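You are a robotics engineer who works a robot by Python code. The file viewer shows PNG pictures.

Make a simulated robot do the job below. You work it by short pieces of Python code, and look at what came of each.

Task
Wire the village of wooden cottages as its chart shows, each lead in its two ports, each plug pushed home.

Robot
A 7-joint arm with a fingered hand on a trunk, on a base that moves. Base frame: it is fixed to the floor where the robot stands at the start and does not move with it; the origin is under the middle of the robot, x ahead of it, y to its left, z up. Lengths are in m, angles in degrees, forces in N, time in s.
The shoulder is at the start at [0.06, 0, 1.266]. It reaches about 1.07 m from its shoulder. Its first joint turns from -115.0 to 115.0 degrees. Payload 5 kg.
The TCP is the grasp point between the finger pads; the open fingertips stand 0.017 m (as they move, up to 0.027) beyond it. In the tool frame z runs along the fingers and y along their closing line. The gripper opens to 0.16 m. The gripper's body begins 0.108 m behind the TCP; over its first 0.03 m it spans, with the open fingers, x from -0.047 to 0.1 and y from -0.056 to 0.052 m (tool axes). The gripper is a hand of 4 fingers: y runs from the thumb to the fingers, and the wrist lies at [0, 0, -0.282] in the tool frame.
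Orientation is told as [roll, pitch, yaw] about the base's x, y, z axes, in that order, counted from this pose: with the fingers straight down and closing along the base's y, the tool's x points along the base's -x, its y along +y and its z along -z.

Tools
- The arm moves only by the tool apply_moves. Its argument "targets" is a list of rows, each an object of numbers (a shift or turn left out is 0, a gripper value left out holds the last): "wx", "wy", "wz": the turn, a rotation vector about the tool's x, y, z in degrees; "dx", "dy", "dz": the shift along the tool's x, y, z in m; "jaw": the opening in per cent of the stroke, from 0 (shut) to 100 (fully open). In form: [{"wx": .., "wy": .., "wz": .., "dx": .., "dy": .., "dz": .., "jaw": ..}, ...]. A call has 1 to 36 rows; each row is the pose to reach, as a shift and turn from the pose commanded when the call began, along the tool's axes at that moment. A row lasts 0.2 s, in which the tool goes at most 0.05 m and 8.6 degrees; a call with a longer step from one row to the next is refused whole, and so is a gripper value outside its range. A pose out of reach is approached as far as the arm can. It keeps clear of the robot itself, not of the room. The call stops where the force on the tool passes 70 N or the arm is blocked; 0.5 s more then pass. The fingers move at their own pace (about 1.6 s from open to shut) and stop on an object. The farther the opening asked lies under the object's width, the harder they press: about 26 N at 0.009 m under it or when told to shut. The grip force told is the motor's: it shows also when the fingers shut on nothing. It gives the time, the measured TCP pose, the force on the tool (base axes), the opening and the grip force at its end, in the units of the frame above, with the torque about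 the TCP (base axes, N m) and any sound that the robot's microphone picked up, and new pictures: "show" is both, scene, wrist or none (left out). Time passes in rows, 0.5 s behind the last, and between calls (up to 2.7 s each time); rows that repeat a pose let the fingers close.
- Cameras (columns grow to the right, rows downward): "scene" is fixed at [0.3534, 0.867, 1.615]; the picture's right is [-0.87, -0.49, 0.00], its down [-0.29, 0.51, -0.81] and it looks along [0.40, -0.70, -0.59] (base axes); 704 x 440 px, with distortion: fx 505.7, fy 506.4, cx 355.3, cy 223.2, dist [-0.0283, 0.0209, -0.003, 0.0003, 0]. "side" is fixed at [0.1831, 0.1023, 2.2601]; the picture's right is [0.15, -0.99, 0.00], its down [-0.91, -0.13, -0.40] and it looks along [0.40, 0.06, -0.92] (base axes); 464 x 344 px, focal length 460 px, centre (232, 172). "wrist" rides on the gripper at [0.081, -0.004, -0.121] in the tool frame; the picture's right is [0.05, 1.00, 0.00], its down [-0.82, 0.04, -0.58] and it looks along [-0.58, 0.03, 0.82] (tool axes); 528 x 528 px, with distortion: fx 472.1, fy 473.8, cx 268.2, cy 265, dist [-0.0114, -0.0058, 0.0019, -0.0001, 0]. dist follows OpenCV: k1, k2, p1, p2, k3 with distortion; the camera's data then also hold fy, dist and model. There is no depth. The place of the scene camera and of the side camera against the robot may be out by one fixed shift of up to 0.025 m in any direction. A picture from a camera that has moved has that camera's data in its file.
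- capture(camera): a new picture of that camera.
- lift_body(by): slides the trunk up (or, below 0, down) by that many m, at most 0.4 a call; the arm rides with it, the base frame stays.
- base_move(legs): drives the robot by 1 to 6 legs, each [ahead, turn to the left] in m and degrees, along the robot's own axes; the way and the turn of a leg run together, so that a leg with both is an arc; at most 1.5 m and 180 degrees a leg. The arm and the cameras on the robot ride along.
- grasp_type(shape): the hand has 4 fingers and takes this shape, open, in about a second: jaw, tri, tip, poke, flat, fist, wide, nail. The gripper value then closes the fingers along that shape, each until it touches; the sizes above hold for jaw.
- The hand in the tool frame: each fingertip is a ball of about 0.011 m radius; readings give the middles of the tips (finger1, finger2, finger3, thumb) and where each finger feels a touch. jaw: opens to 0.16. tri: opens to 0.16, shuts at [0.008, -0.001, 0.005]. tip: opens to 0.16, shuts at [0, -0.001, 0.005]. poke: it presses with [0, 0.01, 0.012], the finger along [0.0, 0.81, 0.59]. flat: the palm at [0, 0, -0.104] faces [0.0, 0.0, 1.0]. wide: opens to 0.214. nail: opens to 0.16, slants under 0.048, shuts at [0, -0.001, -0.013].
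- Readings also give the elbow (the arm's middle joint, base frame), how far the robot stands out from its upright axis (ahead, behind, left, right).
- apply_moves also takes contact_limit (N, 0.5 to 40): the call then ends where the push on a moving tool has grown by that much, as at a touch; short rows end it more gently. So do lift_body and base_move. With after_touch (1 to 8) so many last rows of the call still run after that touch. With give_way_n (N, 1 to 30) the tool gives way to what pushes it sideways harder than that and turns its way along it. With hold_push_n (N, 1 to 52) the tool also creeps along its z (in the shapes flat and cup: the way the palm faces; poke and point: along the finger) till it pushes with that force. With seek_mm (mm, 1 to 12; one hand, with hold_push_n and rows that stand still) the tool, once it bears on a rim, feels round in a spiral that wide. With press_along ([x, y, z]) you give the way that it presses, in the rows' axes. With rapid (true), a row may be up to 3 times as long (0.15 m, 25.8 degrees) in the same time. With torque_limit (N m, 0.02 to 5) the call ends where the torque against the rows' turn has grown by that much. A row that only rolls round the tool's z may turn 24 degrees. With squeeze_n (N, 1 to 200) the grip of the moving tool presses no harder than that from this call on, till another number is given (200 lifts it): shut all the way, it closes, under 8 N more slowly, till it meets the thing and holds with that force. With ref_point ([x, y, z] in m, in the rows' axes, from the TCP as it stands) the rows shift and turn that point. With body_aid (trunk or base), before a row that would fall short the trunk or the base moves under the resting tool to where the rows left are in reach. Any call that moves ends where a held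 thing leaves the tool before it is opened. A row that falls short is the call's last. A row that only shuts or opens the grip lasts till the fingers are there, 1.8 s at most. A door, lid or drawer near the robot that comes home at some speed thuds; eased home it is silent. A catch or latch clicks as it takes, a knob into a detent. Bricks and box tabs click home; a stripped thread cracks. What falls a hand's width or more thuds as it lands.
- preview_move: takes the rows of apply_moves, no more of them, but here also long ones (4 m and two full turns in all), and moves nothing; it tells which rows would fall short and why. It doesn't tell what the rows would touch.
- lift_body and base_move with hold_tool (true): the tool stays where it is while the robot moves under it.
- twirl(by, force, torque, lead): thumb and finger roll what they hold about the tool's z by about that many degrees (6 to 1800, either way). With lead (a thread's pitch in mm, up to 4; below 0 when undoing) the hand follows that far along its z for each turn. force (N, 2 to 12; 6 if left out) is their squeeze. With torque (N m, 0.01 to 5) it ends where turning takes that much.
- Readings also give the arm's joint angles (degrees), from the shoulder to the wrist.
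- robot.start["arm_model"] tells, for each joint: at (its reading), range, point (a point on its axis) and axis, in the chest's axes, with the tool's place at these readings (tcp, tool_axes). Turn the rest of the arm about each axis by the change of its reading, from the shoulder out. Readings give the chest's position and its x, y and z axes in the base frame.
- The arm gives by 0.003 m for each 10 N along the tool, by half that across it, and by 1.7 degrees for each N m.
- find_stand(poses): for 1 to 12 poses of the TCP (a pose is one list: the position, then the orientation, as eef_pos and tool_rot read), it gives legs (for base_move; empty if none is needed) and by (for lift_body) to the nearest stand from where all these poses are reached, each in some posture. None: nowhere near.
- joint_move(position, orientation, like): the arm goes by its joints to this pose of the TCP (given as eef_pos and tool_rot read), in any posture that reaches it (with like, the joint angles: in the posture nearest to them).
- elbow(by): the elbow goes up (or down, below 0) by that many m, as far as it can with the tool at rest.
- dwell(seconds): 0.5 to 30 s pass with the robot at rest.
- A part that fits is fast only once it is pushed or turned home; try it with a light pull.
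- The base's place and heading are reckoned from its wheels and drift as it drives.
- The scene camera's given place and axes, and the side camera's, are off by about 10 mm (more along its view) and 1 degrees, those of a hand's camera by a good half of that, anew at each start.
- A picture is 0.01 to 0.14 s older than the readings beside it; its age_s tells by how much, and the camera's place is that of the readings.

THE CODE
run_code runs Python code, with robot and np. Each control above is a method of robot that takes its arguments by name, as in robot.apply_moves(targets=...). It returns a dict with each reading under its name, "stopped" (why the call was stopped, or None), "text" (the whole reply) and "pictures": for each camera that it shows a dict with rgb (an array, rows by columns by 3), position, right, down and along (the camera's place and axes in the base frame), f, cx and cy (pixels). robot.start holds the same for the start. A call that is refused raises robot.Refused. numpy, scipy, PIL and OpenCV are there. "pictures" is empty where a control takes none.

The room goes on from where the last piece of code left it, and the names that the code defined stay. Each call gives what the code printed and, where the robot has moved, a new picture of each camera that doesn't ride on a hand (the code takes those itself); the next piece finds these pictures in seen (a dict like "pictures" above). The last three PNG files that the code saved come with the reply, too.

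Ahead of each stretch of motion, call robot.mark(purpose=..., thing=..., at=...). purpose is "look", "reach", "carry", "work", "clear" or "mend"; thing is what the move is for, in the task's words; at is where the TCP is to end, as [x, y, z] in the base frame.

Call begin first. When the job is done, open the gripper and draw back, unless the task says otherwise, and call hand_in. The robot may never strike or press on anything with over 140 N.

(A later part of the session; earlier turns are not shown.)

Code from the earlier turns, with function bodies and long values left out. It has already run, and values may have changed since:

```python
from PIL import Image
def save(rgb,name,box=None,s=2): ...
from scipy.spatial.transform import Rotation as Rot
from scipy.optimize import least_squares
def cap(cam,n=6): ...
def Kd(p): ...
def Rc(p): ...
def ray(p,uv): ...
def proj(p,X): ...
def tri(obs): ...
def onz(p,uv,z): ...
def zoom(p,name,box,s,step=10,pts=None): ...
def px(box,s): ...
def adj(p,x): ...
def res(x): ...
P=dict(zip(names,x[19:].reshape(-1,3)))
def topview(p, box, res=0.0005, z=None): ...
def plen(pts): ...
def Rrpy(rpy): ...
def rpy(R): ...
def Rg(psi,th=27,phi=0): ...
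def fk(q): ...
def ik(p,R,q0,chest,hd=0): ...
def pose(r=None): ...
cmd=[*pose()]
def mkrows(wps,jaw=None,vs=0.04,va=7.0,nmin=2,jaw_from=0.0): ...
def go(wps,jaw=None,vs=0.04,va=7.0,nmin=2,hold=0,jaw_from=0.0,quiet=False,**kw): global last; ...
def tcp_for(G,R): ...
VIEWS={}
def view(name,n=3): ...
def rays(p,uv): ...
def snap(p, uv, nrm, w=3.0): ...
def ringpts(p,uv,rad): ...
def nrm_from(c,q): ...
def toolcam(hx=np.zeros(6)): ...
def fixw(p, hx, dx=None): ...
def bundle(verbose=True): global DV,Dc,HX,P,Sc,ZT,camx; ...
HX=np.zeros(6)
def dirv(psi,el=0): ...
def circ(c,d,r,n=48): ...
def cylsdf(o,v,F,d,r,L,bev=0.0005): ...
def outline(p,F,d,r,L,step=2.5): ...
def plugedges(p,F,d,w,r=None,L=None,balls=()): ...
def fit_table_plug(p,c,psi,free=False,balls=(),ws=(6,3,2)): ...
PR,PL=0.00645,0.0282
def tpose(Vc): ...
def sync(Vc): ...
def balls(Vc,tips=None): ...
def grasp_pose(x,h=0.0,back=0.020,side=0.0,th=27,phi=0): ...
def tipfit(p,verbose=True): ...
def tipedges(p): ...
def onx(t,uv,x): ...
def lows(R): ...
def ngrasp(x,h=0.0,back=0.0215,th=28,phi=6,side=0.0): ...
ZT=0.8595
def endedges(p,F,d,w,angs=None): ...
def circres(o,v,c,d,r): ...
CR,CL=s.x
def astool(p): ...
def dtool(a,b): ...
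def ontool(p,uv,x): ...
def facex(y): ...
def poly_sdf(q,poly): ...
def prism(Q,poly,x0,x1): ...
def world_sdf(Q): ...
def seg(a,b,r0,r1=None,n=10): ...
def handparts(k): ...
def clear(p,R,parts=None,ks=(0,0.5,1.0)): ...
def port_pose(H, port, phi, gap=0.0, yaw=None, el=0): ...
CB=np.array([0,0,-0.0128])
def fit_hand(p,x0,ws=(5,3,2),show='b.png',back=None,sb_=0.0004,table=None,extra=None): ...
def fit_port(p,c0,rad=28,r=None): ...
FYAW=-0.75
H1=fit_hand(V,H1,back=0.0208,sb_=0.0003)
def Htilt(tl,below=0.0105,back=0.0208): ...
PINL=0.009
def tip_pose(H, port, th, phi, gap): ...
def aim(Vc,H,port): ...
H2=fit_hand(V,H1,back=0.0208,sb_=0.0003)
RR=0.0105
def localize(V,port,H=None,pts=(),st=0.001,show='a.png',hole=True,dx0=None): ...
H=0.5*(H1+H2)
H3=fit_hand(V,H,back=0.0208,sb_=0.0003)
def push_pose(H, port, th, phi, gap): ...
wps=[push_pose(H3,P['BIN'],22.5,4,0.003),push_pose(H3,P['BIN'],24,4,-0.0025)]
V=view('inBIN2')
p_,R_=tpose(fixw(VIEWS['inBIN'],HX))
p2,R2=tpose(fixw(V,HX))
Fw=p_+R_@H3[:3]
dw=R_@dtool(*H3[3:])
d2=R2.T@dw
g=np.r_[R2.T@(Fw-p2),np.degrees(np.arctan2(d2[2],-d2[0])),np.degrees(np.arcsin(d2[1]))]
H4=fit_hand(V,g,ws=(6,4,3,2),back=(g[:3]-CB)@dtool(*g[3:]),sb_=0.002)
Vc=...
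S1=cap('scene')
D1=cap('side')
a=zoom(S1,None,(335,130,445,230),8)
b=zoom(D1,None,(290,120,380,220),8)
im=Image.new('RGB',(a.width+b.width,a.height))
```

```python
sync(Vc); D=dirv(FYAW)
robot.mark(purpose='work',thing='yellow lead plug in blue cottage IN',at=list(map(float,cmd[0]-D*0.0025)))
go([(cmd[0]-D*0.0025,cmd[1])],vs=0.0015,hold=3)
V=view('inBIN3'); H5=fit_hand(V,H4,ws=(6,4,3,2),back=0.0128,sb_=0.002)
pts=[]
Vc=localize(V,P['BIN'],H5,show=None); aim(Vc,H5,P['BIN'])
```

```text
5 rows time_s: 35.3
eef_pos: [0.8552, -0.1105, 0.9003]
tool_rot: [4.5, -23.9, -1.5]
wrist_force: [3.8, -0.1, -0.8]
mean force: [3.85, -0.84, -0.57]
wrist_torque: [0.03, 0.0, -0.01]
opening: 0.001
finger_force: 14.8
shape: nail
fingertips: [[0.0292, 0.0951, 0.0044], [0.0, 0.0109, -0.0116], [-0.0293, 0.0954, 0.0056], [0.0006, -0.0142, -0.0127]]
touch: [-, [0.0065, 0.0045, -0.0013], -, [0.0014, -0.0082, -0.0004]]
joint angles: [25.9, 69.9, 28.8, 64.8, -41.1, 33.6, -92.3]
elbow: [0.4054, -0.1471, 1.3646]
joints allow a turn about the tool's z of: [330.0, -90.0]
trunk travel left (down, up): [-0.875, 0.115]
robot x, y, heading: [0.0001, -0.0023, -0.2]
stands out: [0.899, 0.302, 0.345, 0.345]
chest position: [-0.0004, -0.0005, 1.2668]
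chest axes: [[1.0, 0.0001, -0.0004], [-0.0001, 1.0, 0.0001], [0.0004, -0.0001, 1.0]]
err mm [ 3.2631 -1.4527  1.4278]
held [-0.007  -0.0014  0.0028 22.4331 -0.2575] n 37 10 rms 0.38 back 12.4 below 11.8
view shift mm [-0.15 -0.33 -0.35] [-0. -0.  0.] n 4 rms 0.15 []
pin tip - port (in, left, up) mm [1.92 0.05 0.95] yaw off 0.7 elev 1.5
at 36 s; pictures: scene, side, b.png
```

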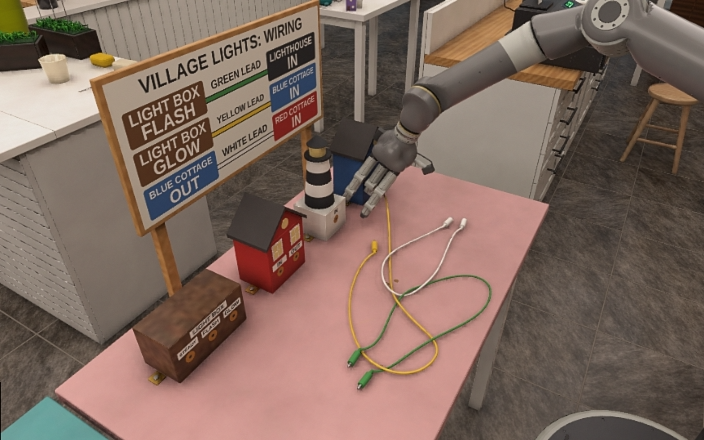

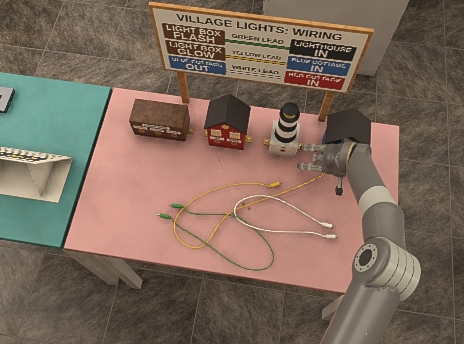

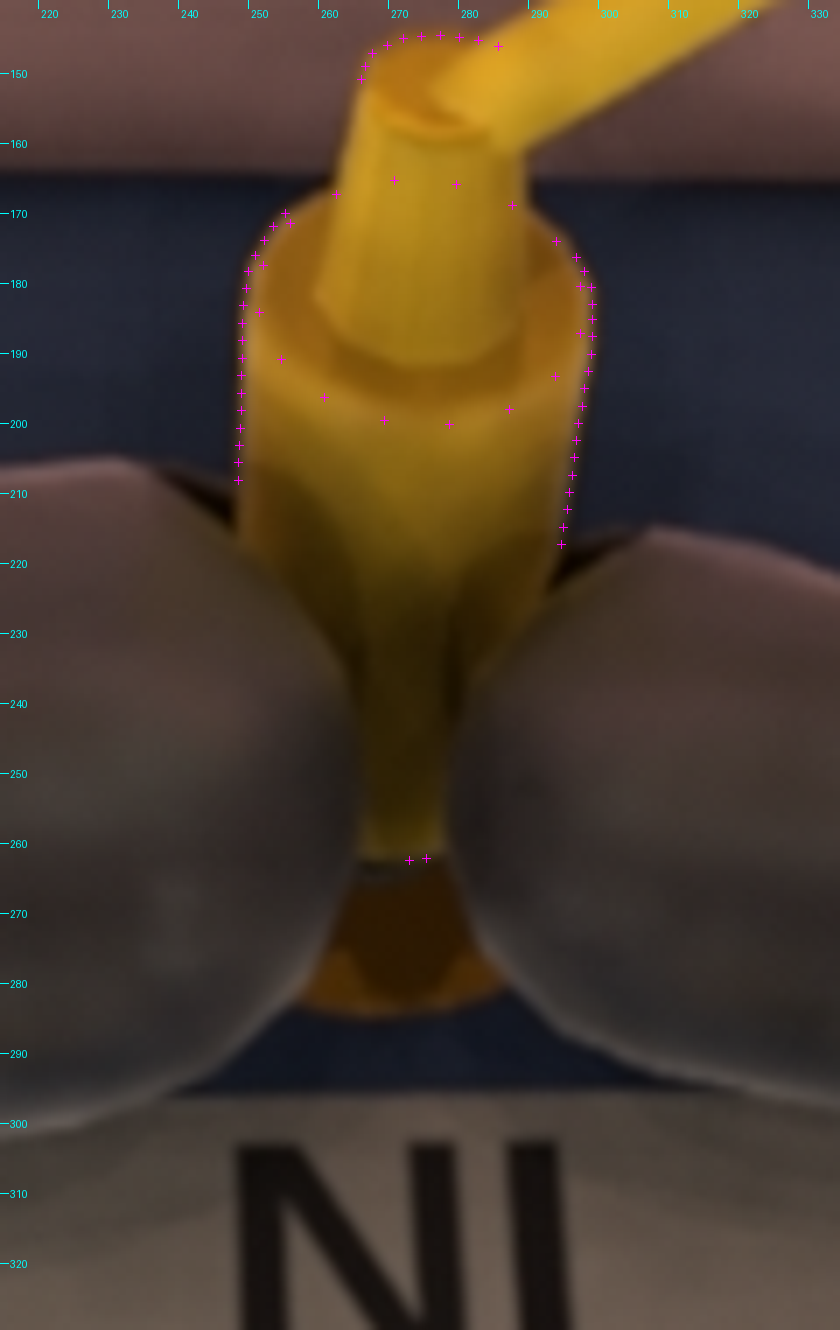

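```python
def rim_pose(port,th,phi,back,up=0.0,left=0.0):
    # ball centres on the port's axis, 'back' before the wall
    R=Rg(FYAW,th,phi); return np.array(port)-dirv(FYAW)*back+[0,left,up]-R@(CB+[0,-0.0005,0]),R
def tableclear(p,R,ks=(0,1.5)):
    return round(min(((p+S[:,:3]@R.T)[:,2]-S[:,3]-ZT).min() for k in ks for S in handparts(k).values())*1000,1)
for nm in('BIN','BOUT','LIN','RIN','GLOW','FLASH'):
    for ks in((0,),(0.7,1.5)):
        print(nm,ks,[(ph,*map(str,clear(*rim_pose(P[nm],24,ph,0.034),ks=ks))) for ph in(0,6,12,18,24,32,40)])
print([(ph,tableclear(*rim_pose(P['BIN'],24,ph,0.034))) for ph in(0,6,12,18,24,32,40)])
```

```text
BIN (0,) [(0, '-4.0', 'f3-lh0'), (6, '-4.0', 'f3-lh0'), (12, '-3.2', 'f3-lh0'), (18, '6.4', 'f3-lh0'), (24, '12.4', 'f3-blueroof0'), (32, '8.0', 'f3-blueroof0'), (40, '3.7', 'f3-blueroof0')]
BIN (0.7, 1.5) [(0, '-3.8', 'f3-lh0.7'), (6, '-2.8', 'f3-lh0.7'), (12, '-0.6', 'f3-lh0.7'), (18, '3.1', 'f3-lh0.7'), (24, '10.4', 'f3-blueroof1.5'), (32, '6.6', 'f3-blueroof0.7'), (40, '2.1', 'f3-blueroof0.7')]
BOUT (0,) [(0, '12.4', 'f3-blue0'), (6, '10.2', 'f3-blue0'), (12, '7.9', 'f3-blue0'), (18, '5.5', 'f3-blue0'), (24, '2.8', 'f3-blue0'), (32, '-0.9', 'f3-blue0'), (40, '-5.8', 'f3-blueroof0')]
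BOUT (0.7, 1.5) [(0, '-5.2', 'f3-blue1.5'), (6, '-6.1', 'f3-blue1.5'), (12, '-7.3', 'f3-blue1.5'), (18, '-8.9', 'f3-blue1.5'), (24, '-10.8', 'f3-blue1.5'), (32, '-11.9', 'f3-blue1.5'), (40, '-11.9', 'f3-blue1.5')]
LIN (0,) [(0, '0.2', 'f3-red0'), (6, '2.0', 'f3-red0'), (12, '5.1', 'f3-red0'), (18, '9.5', 'f3-red0'), (24, '14.5', 'f3-redroof0'), (32, '15.9', 'f3-redroof0'), (40, '21.1', 'th-lh0')]
LIN (0.7, 1.5) [(0, '10.2', 'f3-red0.7'), (6, '11.3', 'f3-red0.7'), (12, '13.6', 'f3-red0.7'), (18, '17.1', 'f3-red0.7'), (24, '19.8', 'f3-lh1.5'), (32, '20.8', 'f3-lh1.5'), (40, '21.1', 'th-lh0.7')]
RIN (0,) [(0, '-4.2', 'f3-box0'), (6, '-4.2', 'f3-box0'), (12, '-4.2', 'f3-box0'), (18, '-3.7', 'f3-box0'), (24, '4.2', 'f3-box0'), (32, '10.4', 'f3-redroof0'), (40, '7.7', 'f3-redroof0')]
RIN (0.7, 1.5) [(0, '-6.1', 'f3-box0.7'), (6, '-5.2', 'f3-box0.7'), (12, '-3.1', 'f3-box0.7'), (18, '0.3', 'f3-box0.7'), (24, '4.8', 'f3-box0.7'), (32, '1.4', 'f3-redroof1.5'), (40, '-2.6', 'f3-redroof1.5')]
GLOW (0,) [(0, '-4.3', 'f3-box0'), (6, '-4.3', 'f3-box0'), (12, '-4.3', 'f3-box0'), (18, '-4.3', 'f3-box0'), (24, '1.5', 'f3-box0'), (32, '14.6', 'f3-box0'), (40, '21.5', 'th-box0')]
GLOW (0.7, 1.5) [(0, '-12.3', 'f3-box1.5'), (6, '-12.3', 'f3-box1.5'), (12, '-12.3', 'f3-box1.5'), (18, '-12.3', 'f3-box1.5'), (24, '-12.3', 'f3-box1.5'), (32, '-12.3', 'f3-box1.5'), (40, '-4.9', 'f3-box1.5')]
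FLASH (0,) [(0, '11.5', 'f3-box0'), (6, '9.4', 'f3-box0'), (12, '7.7', 'f3-box0'), (18, '7.3', 'f3-box0'), (24, '9.2', 'f3-box0'), (32, '15.7', 'f3-box0'), (40, '22.2', 'th-box0')]
FLASH (0.7, 1.5) [(0, '-7.0', 'f3-box1.5'), (6, '-7.5', 'f3-box1.5'), (12, '-8.7', 'f3-box1.5'), (18, '-10.1', 'f3-box1.5'), (24, '-11.6', 'f3-box1.5'), (32, '-11.6', 'f3-box1.5'), (40, '-4.9', 'f3-box1.5')]
[(0, np.float64(-0.5)), (6, np.float64(9.7)), (12, np.float64(20.1)), (18, np.float64(22.1)), (24, np.float64(18.0)), (32, np.float64(12.6)), (40, np.float64(7.4))]
at 36 s; pictures: none, as the robot has not moved
```

```python
sync(Vc); cmd[0]=cmd[0]-D*0.0012   # the arm is drawn 1.2 mm against the pull
def row(p,R,jaw=None):
    d=cmd[1].T@(p-cmd[0]); w=np.degrees(Rot.from_matrix(cmd[1].T@R).as_rotvec())
    r=dict(dx=d[0],dy=d[1],dz=d[2],wx=w[0],wy=w[1],wz=w[2]); 
    if jaw is not None: r['jaw']=jaw
    return {k:round(float(v),5) for k,v in r.items()}
p0,R0_=tpose(Vc); c0=p0+R0_@CB-P['BIN']; print(c0)
ps=[(p0,R0_),(p0-D*0.001,R0_)]+[rim_pose(P['BIN'],24,ph,b,u,-u*np.tan(np.radians(ph))) for ph,b,u in((7,0.028,0.011),(13,0.037,0.008),(19,0.042,0.003),(22,0.0445,0.0005))]
print([(clear(*q,ks=(0,)),clear(*q,ks=(1.5,))) for q in ps])
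robot.mark(purpose='reach',thing='back of the yellow lead plug',at=list(map(float,ps[-1][0])))
last=robot.apply_moves(targets=[row(*q,jaw=10.5) for q in ps]); print(last['text']); cmd[:]=ps[-1]
V=view('rimBIN'); Vc=fixw(V,HX); print(tpose(Vc)[0]-cmd[0],tipfit(V))
zoom(V,'a.png',(0,0,528,528),3,20,proj(Vc,circ(P['BIN'],D,RR,16)))
```

```text
[-0.0198  0.0006  0.0122]
[((np.float64(-12.7), 'f3-lh0'), (np.float64(4.5), 'f3-blueroof1.5')), ((np.float64(-12.7), 'f3-lh0'), (np.float64(5.4), 'f3-blueroof1.5')), ((np.float64(-7.2), 'f3-lh0'), (np.float64(9.8), 'f3-blueroof1.5')), ((np.float64(5.8), 'f3-lh0'), (np.float64(14.0), 'f3-lh1.5')), ((np.float64(15.1), 'f3-lh0'), (np.float64(16.4), 'f3-lh1.5')), ((np.float64(19.6), 'f3-lh0'), (np.float64(17.8), 'f3-lh1.5'))]
time_s: 37.2
eef_pos: [0.8312, -0.1067, 0.8885]
tool_rot: [23.8, -21.9, -10.2]
wrist_force: [0.5, -0.2, 0.3]
wrist_torque: [0.0, -0.03, 0.02]
opening: 0.0167
finger_force: 0.1
shape: nail
fingertips: [[0.0299, 0.1231, -0.013], [0.0009, 0.0188, -0.0105], [-0.0294, 0.1212, -0.0111], [-0.0001, -0.0217, -0.014]]
joint angles: [39.8, 77.5, 44.3, 65.2, -33.9, 37.6, -107.0]
elbow: [0.3726, -0.2228, 1.3213]
joints allow a turn about the tool's z of: [340.0, -80.0]
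trunk travel left (down, up): [-0.875, 0.115]
robot x, y, heading: [0.0, -0.0023, -0.2]
stands out: [0.871, 0.302, 0.345, 0.345]
chest position: [-0.0009, -0.0004, 1.2668]
chest axes: [[1.0, 0.0001, -0.0001], [-0.0001, 1.0, 0.0], [0.0001, 0.0, 1.0]]
[ 0.0012 -0.0017 -0.0001] [[ 0.0002 -0.0215 -0.014 ]
 [ 0.0008  0.0194 -0.0105]]
at 37 s; pictures: scene, side, a.png
```

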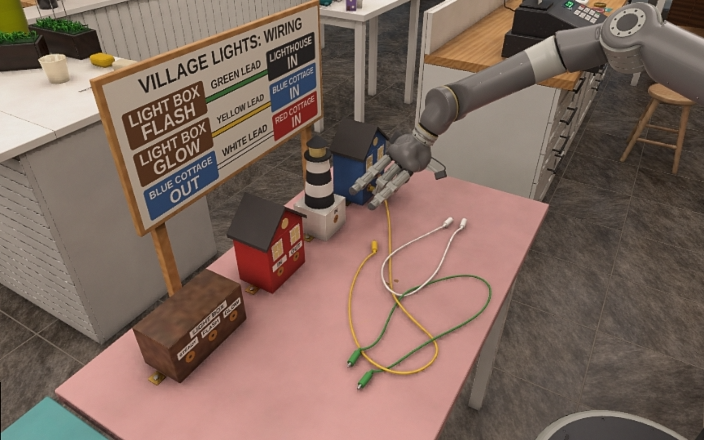

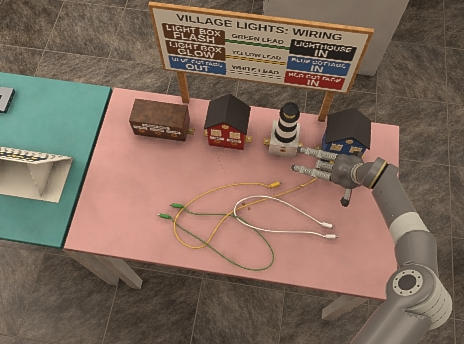

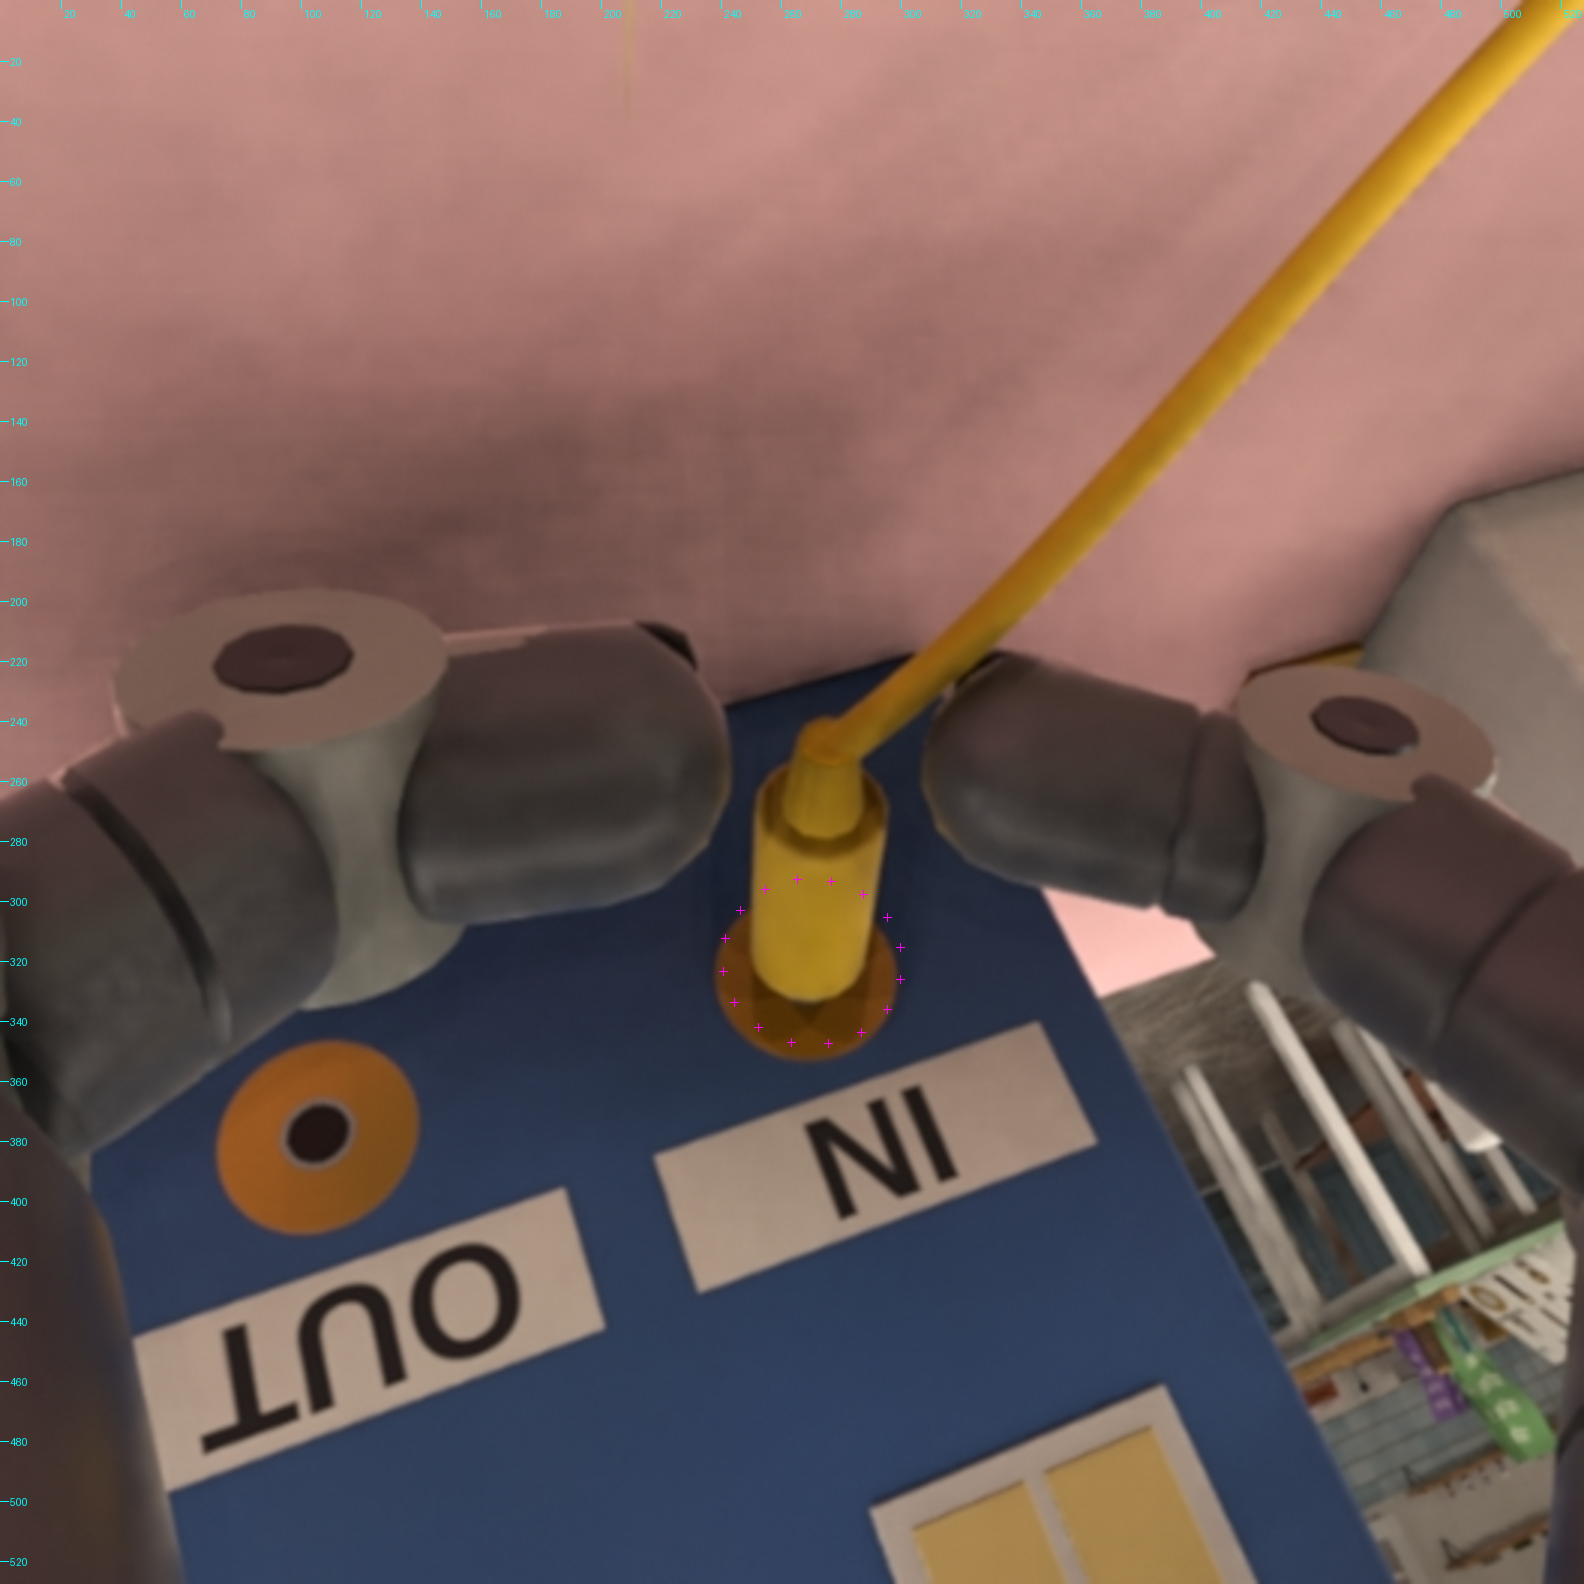

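```python
def seated(V,port,gap0=0.005,show='b.png',pts=(),extra_ports=()):
    # pose of the view from the ring, then the plug's stand-off, taking it to lie on the port's axis
    q=fixw(V,HX); gap=gap0; dx0=None
    for it in range(2):
        p,R=tpose(q); d=R.T@D; Hh=np.r_[R.T@(port-D*gap-p),np.degrees(np.arctan2(d[2],-d[0])),np.degrees(np.arcsin(d[1]))]
        q=localize(V,port,Hh,pts,st=0.0015,show=None)
    x=np.array([gap,0,0.]); tf=tipfit(V); tf[:,0]=0; p,R=tpose(q); bl=[(p+R@tf[0],0.013),(p+R@tf[1],0.011)]
    un=lambda x:(port-D*x[0],dirv(FYAW+x[1],x[2]))
    for w in(6,4,2):
        F,d=un(x); e=plugedges(q,F,d,w,balls=bl); e2=endedges(q,F,d,w); o,v=rays(q,e); v2=rays(q,e2)[1] if len(e2) else None
        def f(x):
            F,d=un(x); r=[cylsdf(o,v,F,d,PR,PL)/0.00015,x[1:]/3]
            if v2 is not None: r.append(circres(o,v2,F-d*(PL+CL),d,CR)/0.00015)
            return np.concatenate(r)
        s=least_squares(f,x,loss='soft_l1',x_scale=[1e-3,2,2]); x=s.x
    cb=Rot.from_euler('z',-FYAW,degrees=True).apply(p+R@(CB+[0,(tf[0,1]+0.013+tf[1,1]-0.011)/2,0])-port)*1000
    print('stand-off mm %.2f yaw %.1f elev %.1f'%(x[0]*1000,x[1],x[2]),'n',len(e),len(e2),'rms',np.sqrt(np.mean(s.fun**2)).round(2),'pads at',cb.round(1))
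    if show:
        u=proj(q,port-D*0.018).astype(int); zoom(V,show,(u[0]-60,u[1]-80,u[0]+60,u[1]+80),7,10,np.r_[e,e2.reshape(-1,2),proj(q,circ(port,D,RR,16))])
    return q,x
Vc,xs=seated(V,P['BIN'],0.006)
Vq=localize(V,P['BOUT'],None,st=0.0015,show=None)
```

```text
view shift mm [ 0.07  1.34 -1.5 ] [-0. -0. -0.] n 34 rms 0.07 []
view shift mm [ 0.07  1.34 -1.5 ] [-0. -0. -0.] n 34 rms 0.07 []
stand-off mm 6.35 yaw -0.7 elev 3.6 n 70 11 rms 0.58 pads at [-43.2  -0.1  -1. ]
view shift mm [ 0.22  1.06 -1.61] [-0. -0.  0.] n 48 rms 0.05 []
at 37 s; pictures: b.png
```

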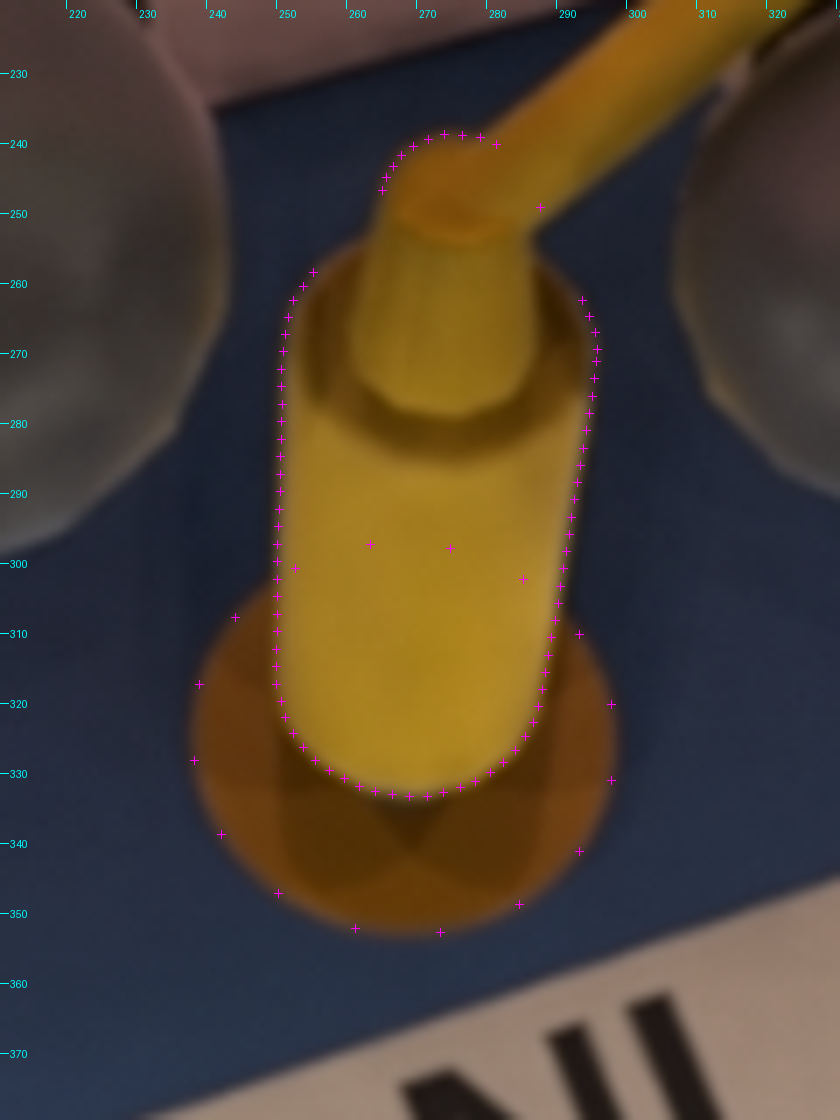

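```python
sync(Vc)
tp,Rp=rim_pose(P['BIN'],24,22,0.0305,-0.0005)
robot.mark(purpose='work',thing='push yellow lead plug home in blue cottage IN',at=list(map(float,rim_pose(P['BIN'],24,22,0.035)[0])))
rows=[row(*rim_pose(P['BIN'],24,22,b,u),jaw=4.7) for b,u in((0.044,-0.001),(0.0435,-0.001),(0.0415,-0.001),(0.0395,-0.001),(0.0375,-0.0008),(0.0355,-0.0006),(0.0335,-0.0005),(0.0315,-0.0005),(0.0295,-0.0005))]
last=robot.apply_moves(targets=rows,contact_limit=18,squeeze_n=200); print(last['text'])
V=view('homeBIN'); Vc,xs=seated(V,P['BIN'],0.002)
zoom(V,'a.png',(0,0,528,528),3,20)
```

```text
time_s: 39.7
eef_pos: [0.8429, -0.1063, 0.8899]
tool_rot: [23.9, -22.3, -10.1]
wrist_force: [-1.6, -0.6, 1.2]
wrist_torque: [0.0, -0.04, -0.05]
opening: 0.008
finger_force: 0.1
shape: nail
fingertips: [[0.0296, 0.1246, -0.0139], [-0.0006, 0.0146, -0.0119], [-0.0296, 0.1251, -0.0151], [0.0002, -0.0173, -0.0136]]
touch: [-, [0.0008, 0.0062, -0.0097], -, [0.0013, -0.0065, -0.0106]]
joint angles: [38.4, 78.8, 44.5, 61.7, -34.1, 39.1, -108.1]
elbow: [0.3812, -0.2162, 1.3159]
joints allow a turn about the tool's z of: [330.0, -70.0]
trunk travel left (down, up): [-0.875, 0.115]
robot x, y, heading: [0.0, -0.0023, -0.2]
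stands out: [0.882, 0.302, 0.345, 0.345]
chest position: [-0.0011, -0.0006, 1.2668]
chest axes: [[1.0, 0.0, 0.0001], [0.0, 1.0, 0.0001], [-0.0001, -0.0001, 1.0]]
view shift mm [ 0.2   1.48 -0.91] [ 0.  0. -0.] n 27 rms 0.13 []
view shift mm [ 0.28  1.49 -0.94] [ 0.  0. -0.] n 28 rms 0.13 []
stand-off mm 8.46 yaw 1.0 elev -2.2 n 32 13 rms 0.74 pads at [-30.9   0.5   0.3]
at 40 s; pictures: scene, side, b.png, a.png
```

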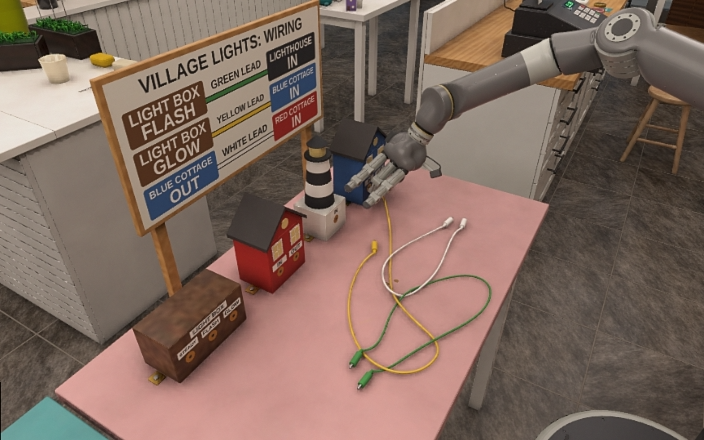

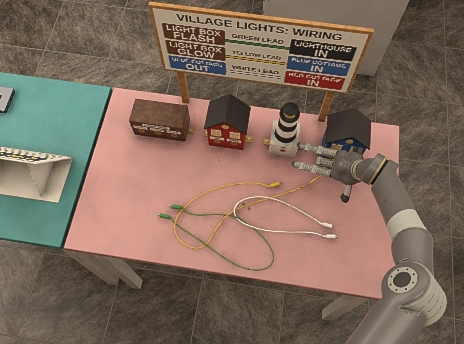

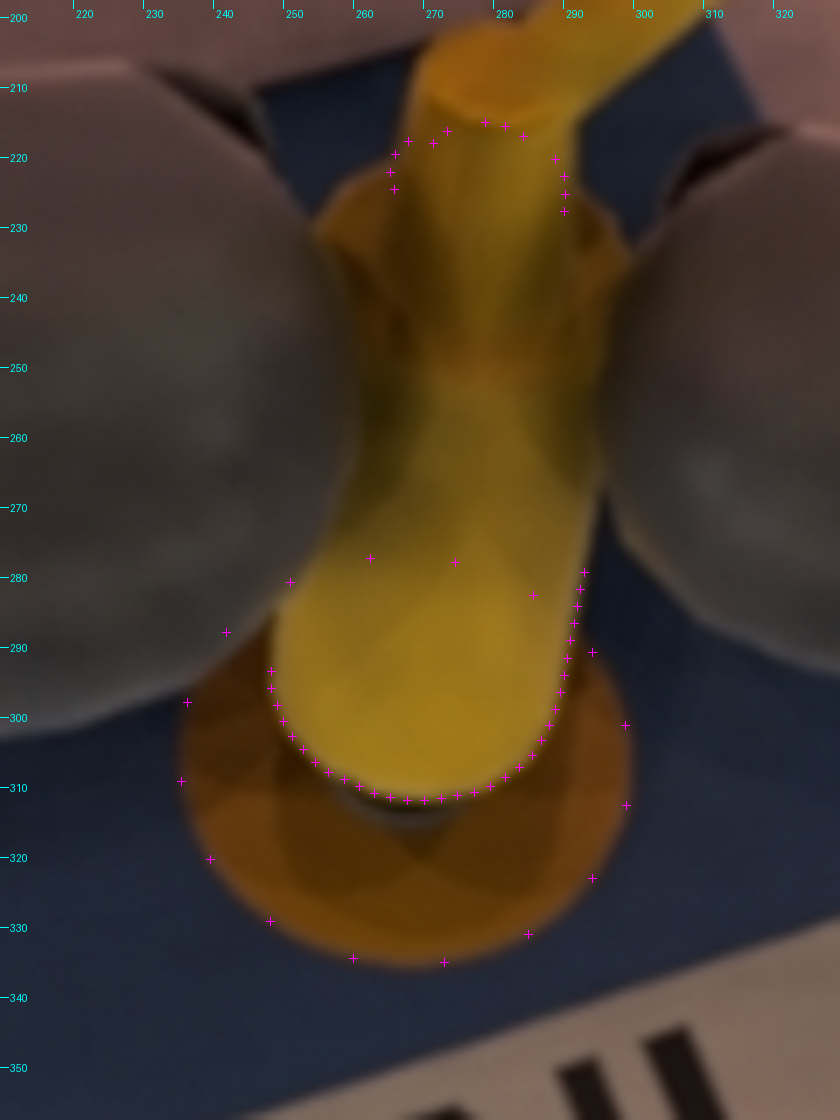

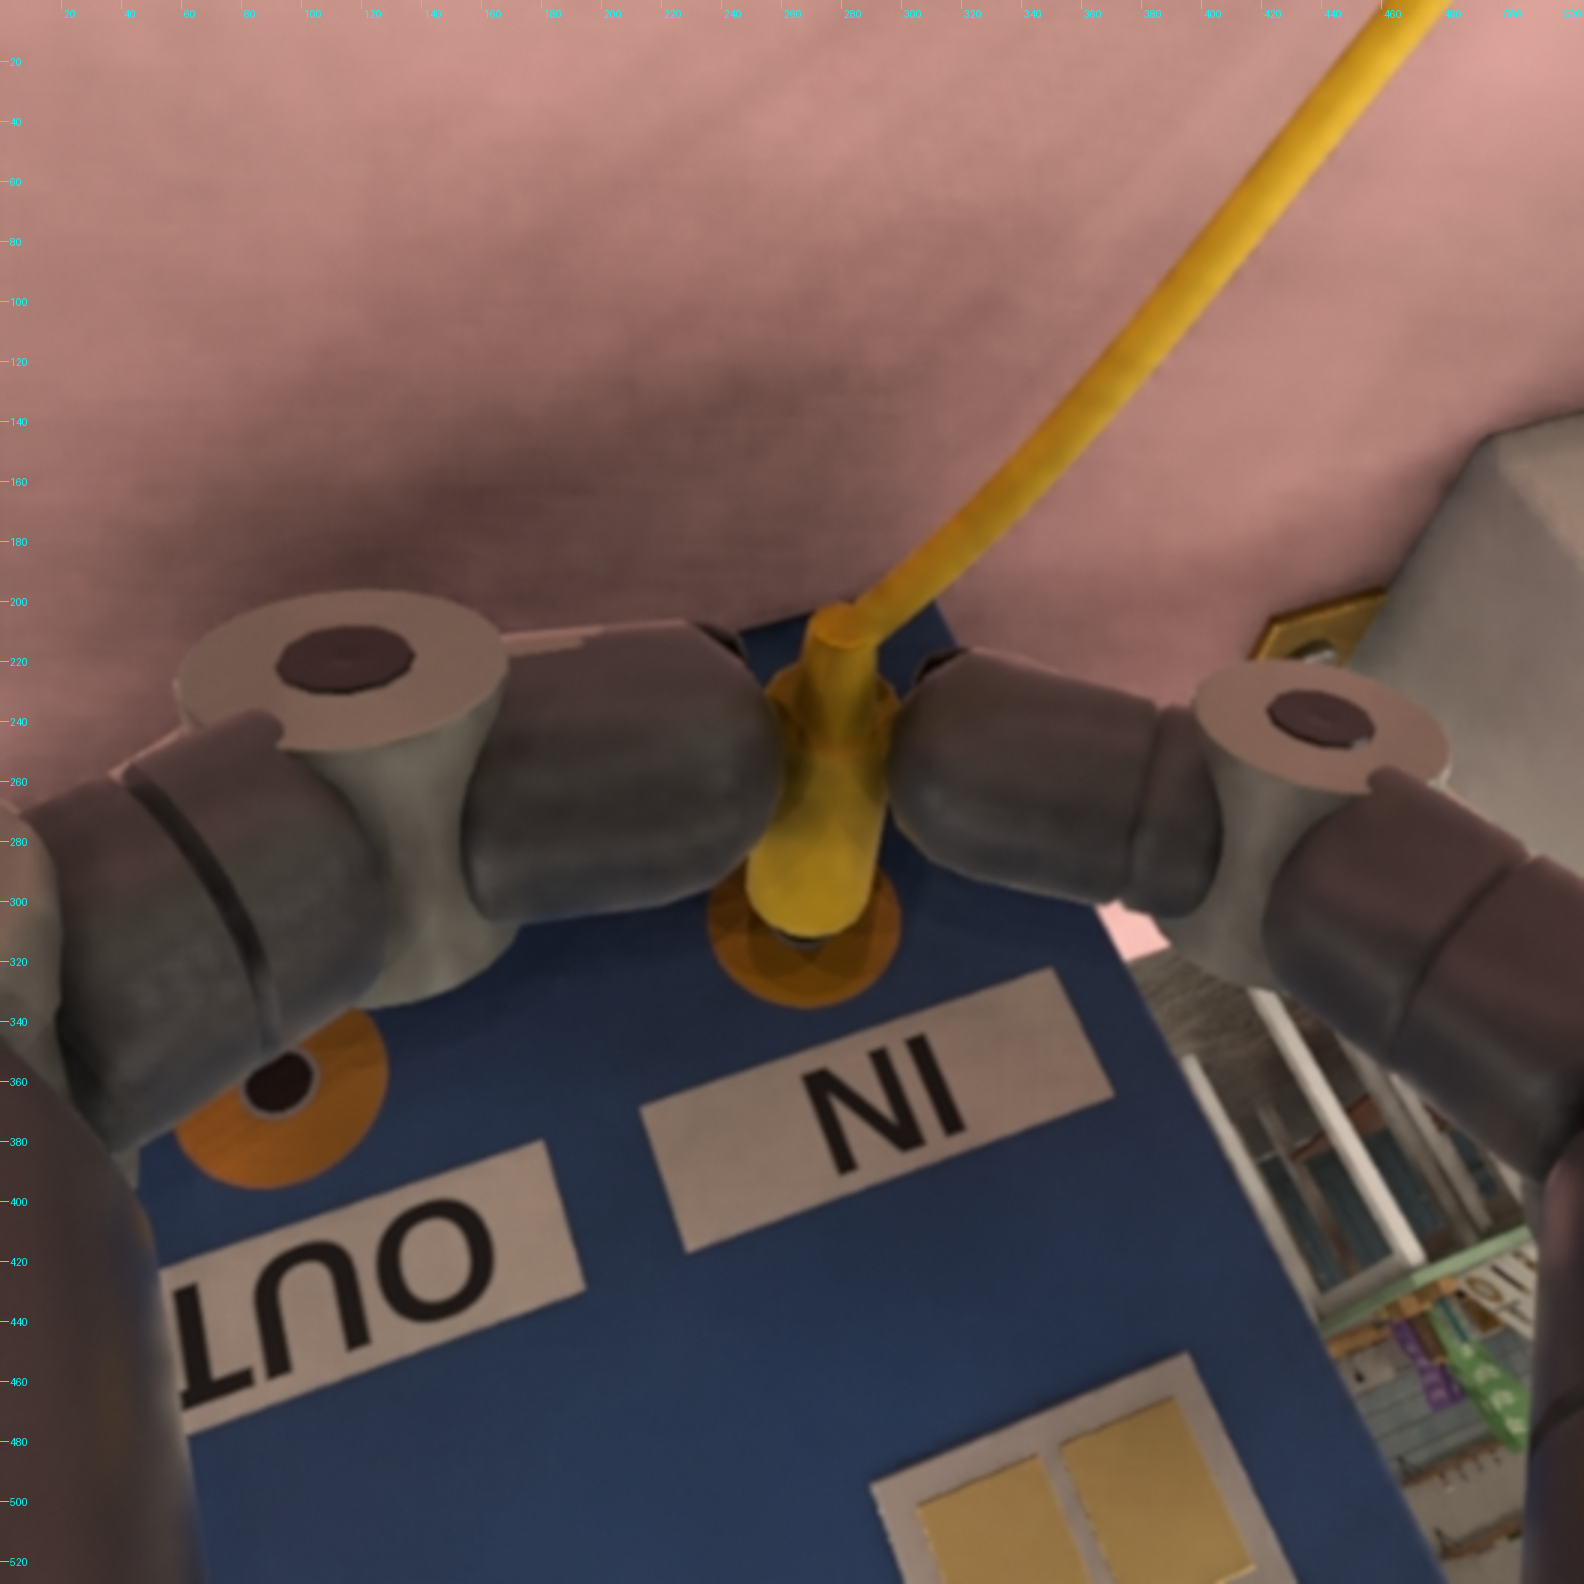

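```python
def seated(V,port,x0=(0.003,0,3),show='b.png',pts=(),free=False):
    # x: depth of the pin's tip in the port, yaw, elevation (the tip lies on the port's axis)
    q=fixw(V,HX); x=np.array([*x0,0,0],float)
    def un(x): d=dirv(FYAW+x[1],x[2]); return port+D*x[0]+[0,x[3],x[4]]-d*PINL,d
    for it in range(2):
        p,R=tpose(q); F,d=un(x); d=R.T@d; Hh=np.r_[R.T@(F-p),np.degrees(np.arctan2(d[2],-d[0])),np.degrees(np.arcsin(d[1]))]
        q=localize(V,port,Hh,pts,st=0.0015,show=None)
    tf=tipfit(V); tf[:,0]=0; p,R=tpose(q); bl=[(p+R@tf[0],0.013),(p+R@tf[1],0.011)]
    for w in(7,4,2):
        F,d=un(x); e=plugedges(q,F,d,w,balls=bl); e2=endedges(q,F,d,w); o,v=rays(q,e); v2=rays(q,e2)[1] if len(e2) else None
        def f(x):
            F,d=un(x); r=[cylsdf(o,v,F,d,PR,PL)/0.00015,x[1:3]/10,x[3:]/(0.003 if free else 1e-5)]
            if v2 is not None: r.append(circres(o,v2,F-d*(PL+CL),d,CR)/0.00015)
            return np.concatenate(r)
        s=least_squares(f,x,loss='soft_l1',x_scale=[1e-3,2,2,1e-3,1e-3]); x=s.x
    cb=Rot.from_euler('z',-FYAW,degrees=True).apply(p+R@(CB+[0,(tf[0,1]+0.013+tf[1,1]-0.011)/2,0])-port)*1000
    print('pin in mm %.2f yaw %.1f elev %.1f'%(x[0]*1000,x[1],x[2]),'off',(x[3:]*1000).round(2),'n',len(e),len(e2),'rms',np.sqrt(np.mean(s.fun**2)).round(2),'pads at',cb.round(1))
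    if show:
        u=proj(q,port-D*0.018).astype(int); zoom(V,show,(u[0]-60,u[1]-90,u[0]+60,u[1]+80),7,10,np.r_[e,e2.reshape(-1,2),proj(q,circ(port,D,RR,16))])
    return q,x
for k,g in(('rimBIN',(0.003,-1,3.5)),('homeBIN',(0.003,-2,8))):
    seated(VIEWS[k],P['BIN'],g,show=None,free=True); Vc,xs=seated(VIEWS[k],P['BIN'],g)
S1=cap('scene'); zoom(S1,'c.png',(335,130,445,230),10)
```

```text
view shift mm [ 0.07  1.34 -1.5 ] [-0. -0. -0.] n 34 rms 0.07 []
view shift mm [ 0.07  1.34 -1.51] [-0. -0. -0.] n 34 rms 0.07 []
pin in mm 2.82 yaw -1.1 elev 3.6 off [-0.27  0.43] n 70 11 rms 0.44 pads at [-43.2  -0.1  -1. ]
view shift mm [ 0.07  1.34 -1.5 ] [-0. -0. -0.] n 34 rms 0.07 []
view shift mm [ 0.07  1.34 -1.51] [-0. -0. -0.] n 34 rms 0.07 []
pin in mm 4.12 yaw -1.3 elev 4.0 off [-0.  0.] n 71 11 rms 0.56 pads at [-43.2  -0.1  -1. ]
view shift mm [ 0.28  1.49 -0.94] [ 0.  0. -0.] n 28 rms 0.13 []
view shift mm [ 0.29  1.49 -0.95] [ 0.  0. -0.] n 29 rms 0.12 []
pin in mm 0.48 yaw -3.3 elev 4.6 off [-0.75  1.07] n 33 11 rms 0.46 pads at [-30.9   0.5   0.3]
view shift mm [ 0.28  1.49 -0.94] [ 0.  0. -0.] n 28 rms 0.13 []
view shift mm [ 0.29  1.49 -0.95] [ 0.  0. -0.] n 29 rms 0.12 []
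pin in mm 4.31 yaw -4.0 elev 7.0 off [-0.  0.] n 34 11 rms 0.67 pads at [-30.9   0.5   0.3]
at 40 s; pictures: b.png, c.png
```

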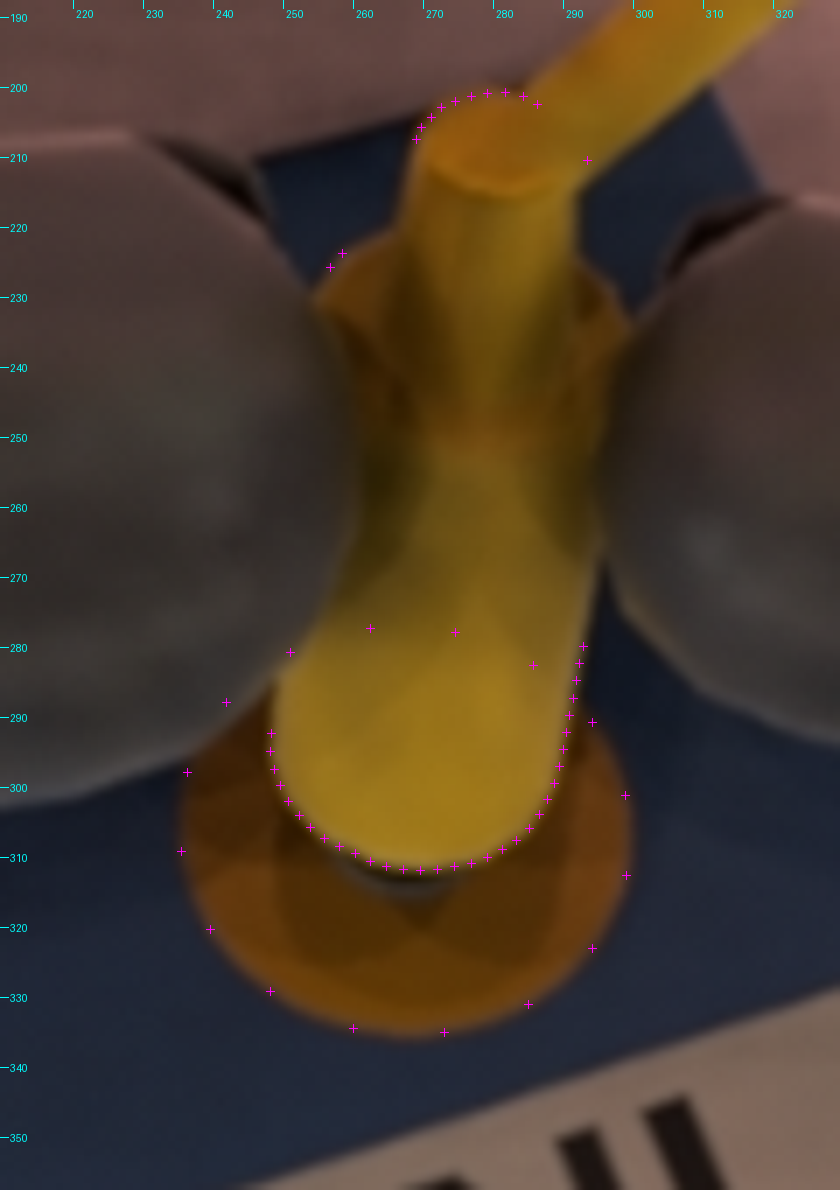

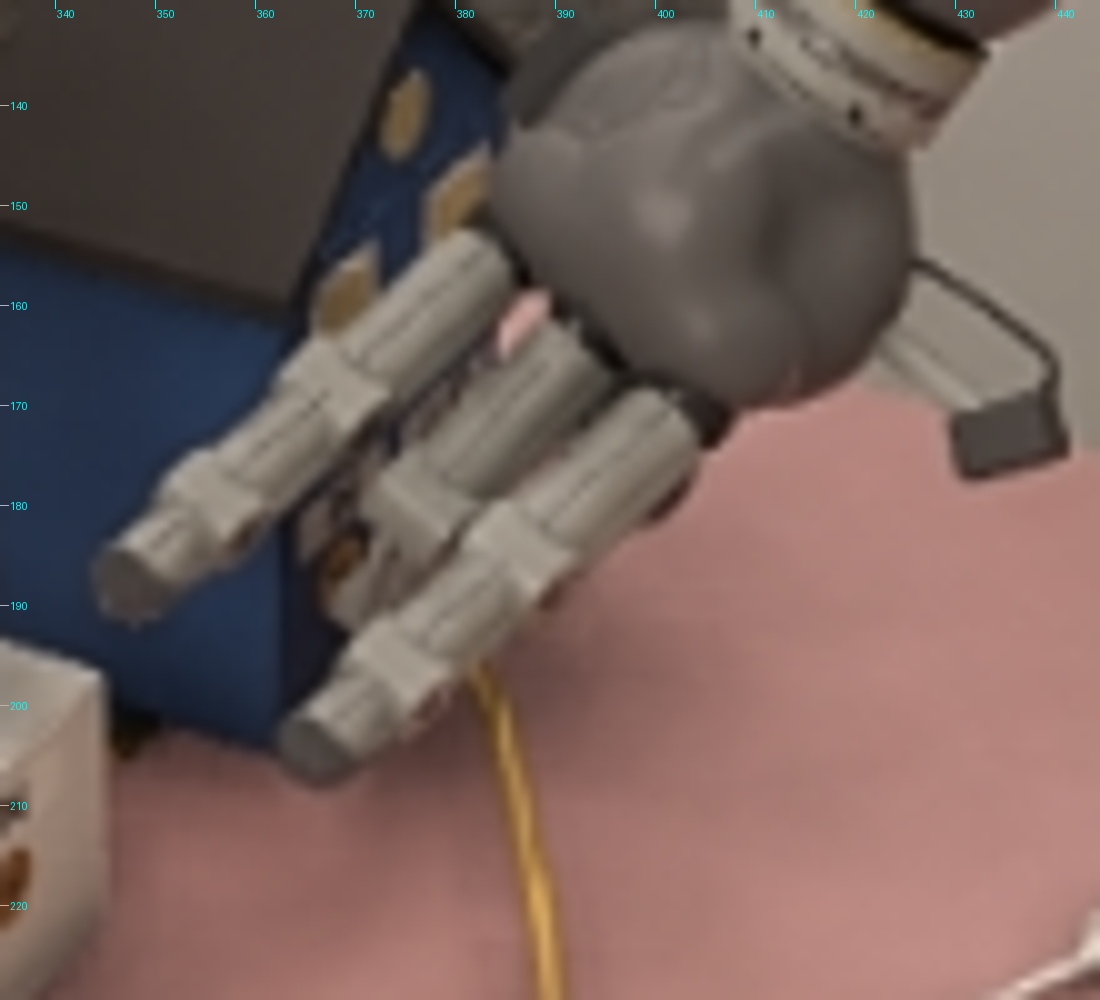

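```python
for th in(24,30,35):
  for b in(0.028,0.022):
    for ks in((0,),(0.7,1.5)):
        print(th,b,ks,[(ph,*map(str,clear(*rim_pose(P['BIN'],th,ph,b),ks=ks))) for ph in(8,14,18,22,26)])
  print([(ph,tableclear(*rim_pose(P['BIN'],th,ph,0.034))) for ph in(8,14,18,22,26)])
```

```text
24 0.028 (0,) [(8, '-10.0', 'f3-lh0'), (14, '-3.7', 'f3-lh0'), (18, '4.9', 'f3-lh0'), (22, '7.5', 'f3-blueroof0'), (26, '5.5', 'f3-blueroof0')]
24 0.028 (0.7, 1.5) [(8, '-2.8', 'f3-lh0.7'), (14, '-0.0', 'f3-lh0.7'), (18, '2.8', 'f3-lh0.7'), (22, '6.3', 'f3-blueroof1.5'), (26, '4.4', 'f3-blueroof0.7')]
24 0.022 (0,) [(8, '-13.3', 'f3-lh0'), (14, '-3.8', 'f3-lh0'), (18, '3.8', 'f3-blueroof0'), (22, '2.0', 'f3-blueroof0'), (26, '-0.0', 'f3-blueroof0')]
24 0.022 (0.7, 1.5) [(8, '-2.7', 'f3-lh0.7'), (14, '0.0', 'f3-lh0.7'), (18, '2.6', 'f3-blueroof0.7'), (22, '0.6', 'f3-blueroof0.7'), (26, '-1.6', 'f3-blueroof0.7')]
[(8, np.float64(13.1)), (14, np.float64(23.6)), (18, np.float64(22.1)), (22, np.float64(19.4)), (26, np.float64(16.6))]
30 0.028 (0,) [(8, '-8.3', 'f3-lh0'), (14, '-0.6', 'f3-lh0'), (18, '7.8', 'f3-lh0'), (22, '14.5', 'f3-blueroof0'), (26, '11.9', 'f3-blueroof0')]
30 0.028 (0.7, 1.5) [(8, '-2.3', 'f3-lh0.7'), (14, '0.7', 'f3-lh0.7'), (18, '4.6', 'f3-lh0.7'), (22, '10.8', 'f3-lh0.7'), (26, '9.1', 'f3-blueroof1.5')]
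30 0.022 (0,) [(8, '-13.0', 'f3-lh0'), (14, '-1.1', 'f3-lh0'), (18, '7.5', 'f3-lh0'), (22, '8.7', 'f3-blueroof0'), (26, '6.3', 'f3-blueroof0')]
30 0.022 (0.7, 1.5) [(8, '-2.2', 'f3-lh0.7'), (14, '0.8', 'f3-lh0.7'), (18, '4.6', 'f3-lh0.7'), (22, '6.4', 'f3-blueroof1.5'), (26, '4.4', 'f3-blueroof1.5')]
[(8, np.float64(11.2)), (14, np.float64(21.7)), (18, np.float64(21.6)), (22, np.float64(18.9)), (26, np.float64(16.2))]
35 0.028 (0,) [(8, '-6.8', 'f3-lh0'), (14, '1.9', 'f3-lh0'), (18, '10.1', 'f3-lh0'), (22, '16.1', 'th-blue0'), (26, '16.1', 'th-blue0')]
35 0.028 (0.7, 1.5) [(8, '-2.0', 'f3-lh0.7'), (14, '1.4', 'f3-lh0.7'), (18, '6.3', 'f3-lh0.7'), (22, '13.0', 'f3-lh0.7'), (26, '13.1', 'f3-blueroof1.5')]
35 0.022 (0,) [(8, '-11.7', 'f3-lh0'), (14, '1.0', 'f3-lh0'), (18, '9.6', 'f3-lh0'), (22, '10.1', 'th-blue0'), (26, '10.1', 'th-blue0')]
35 0.022 (0.7, 1.5) [(8, '-1.9', 'f3-lh0.7'), (14, '1.5', 'f3-lh0.7'), (18, '6.4', 'f3-lh0.7'), (22, '10.1', 'th-blue0.7'), (26, '8.1', 'f3-blueroof1.5')]
[(8, np.float64(9.8)), (14, np.float64(20.3)), (18, np.float64(21.1)), (22, np.float64(18.4)), (26, np.float64(15.7))]
at 40 s; pictures: none, as the robot has not moved
```

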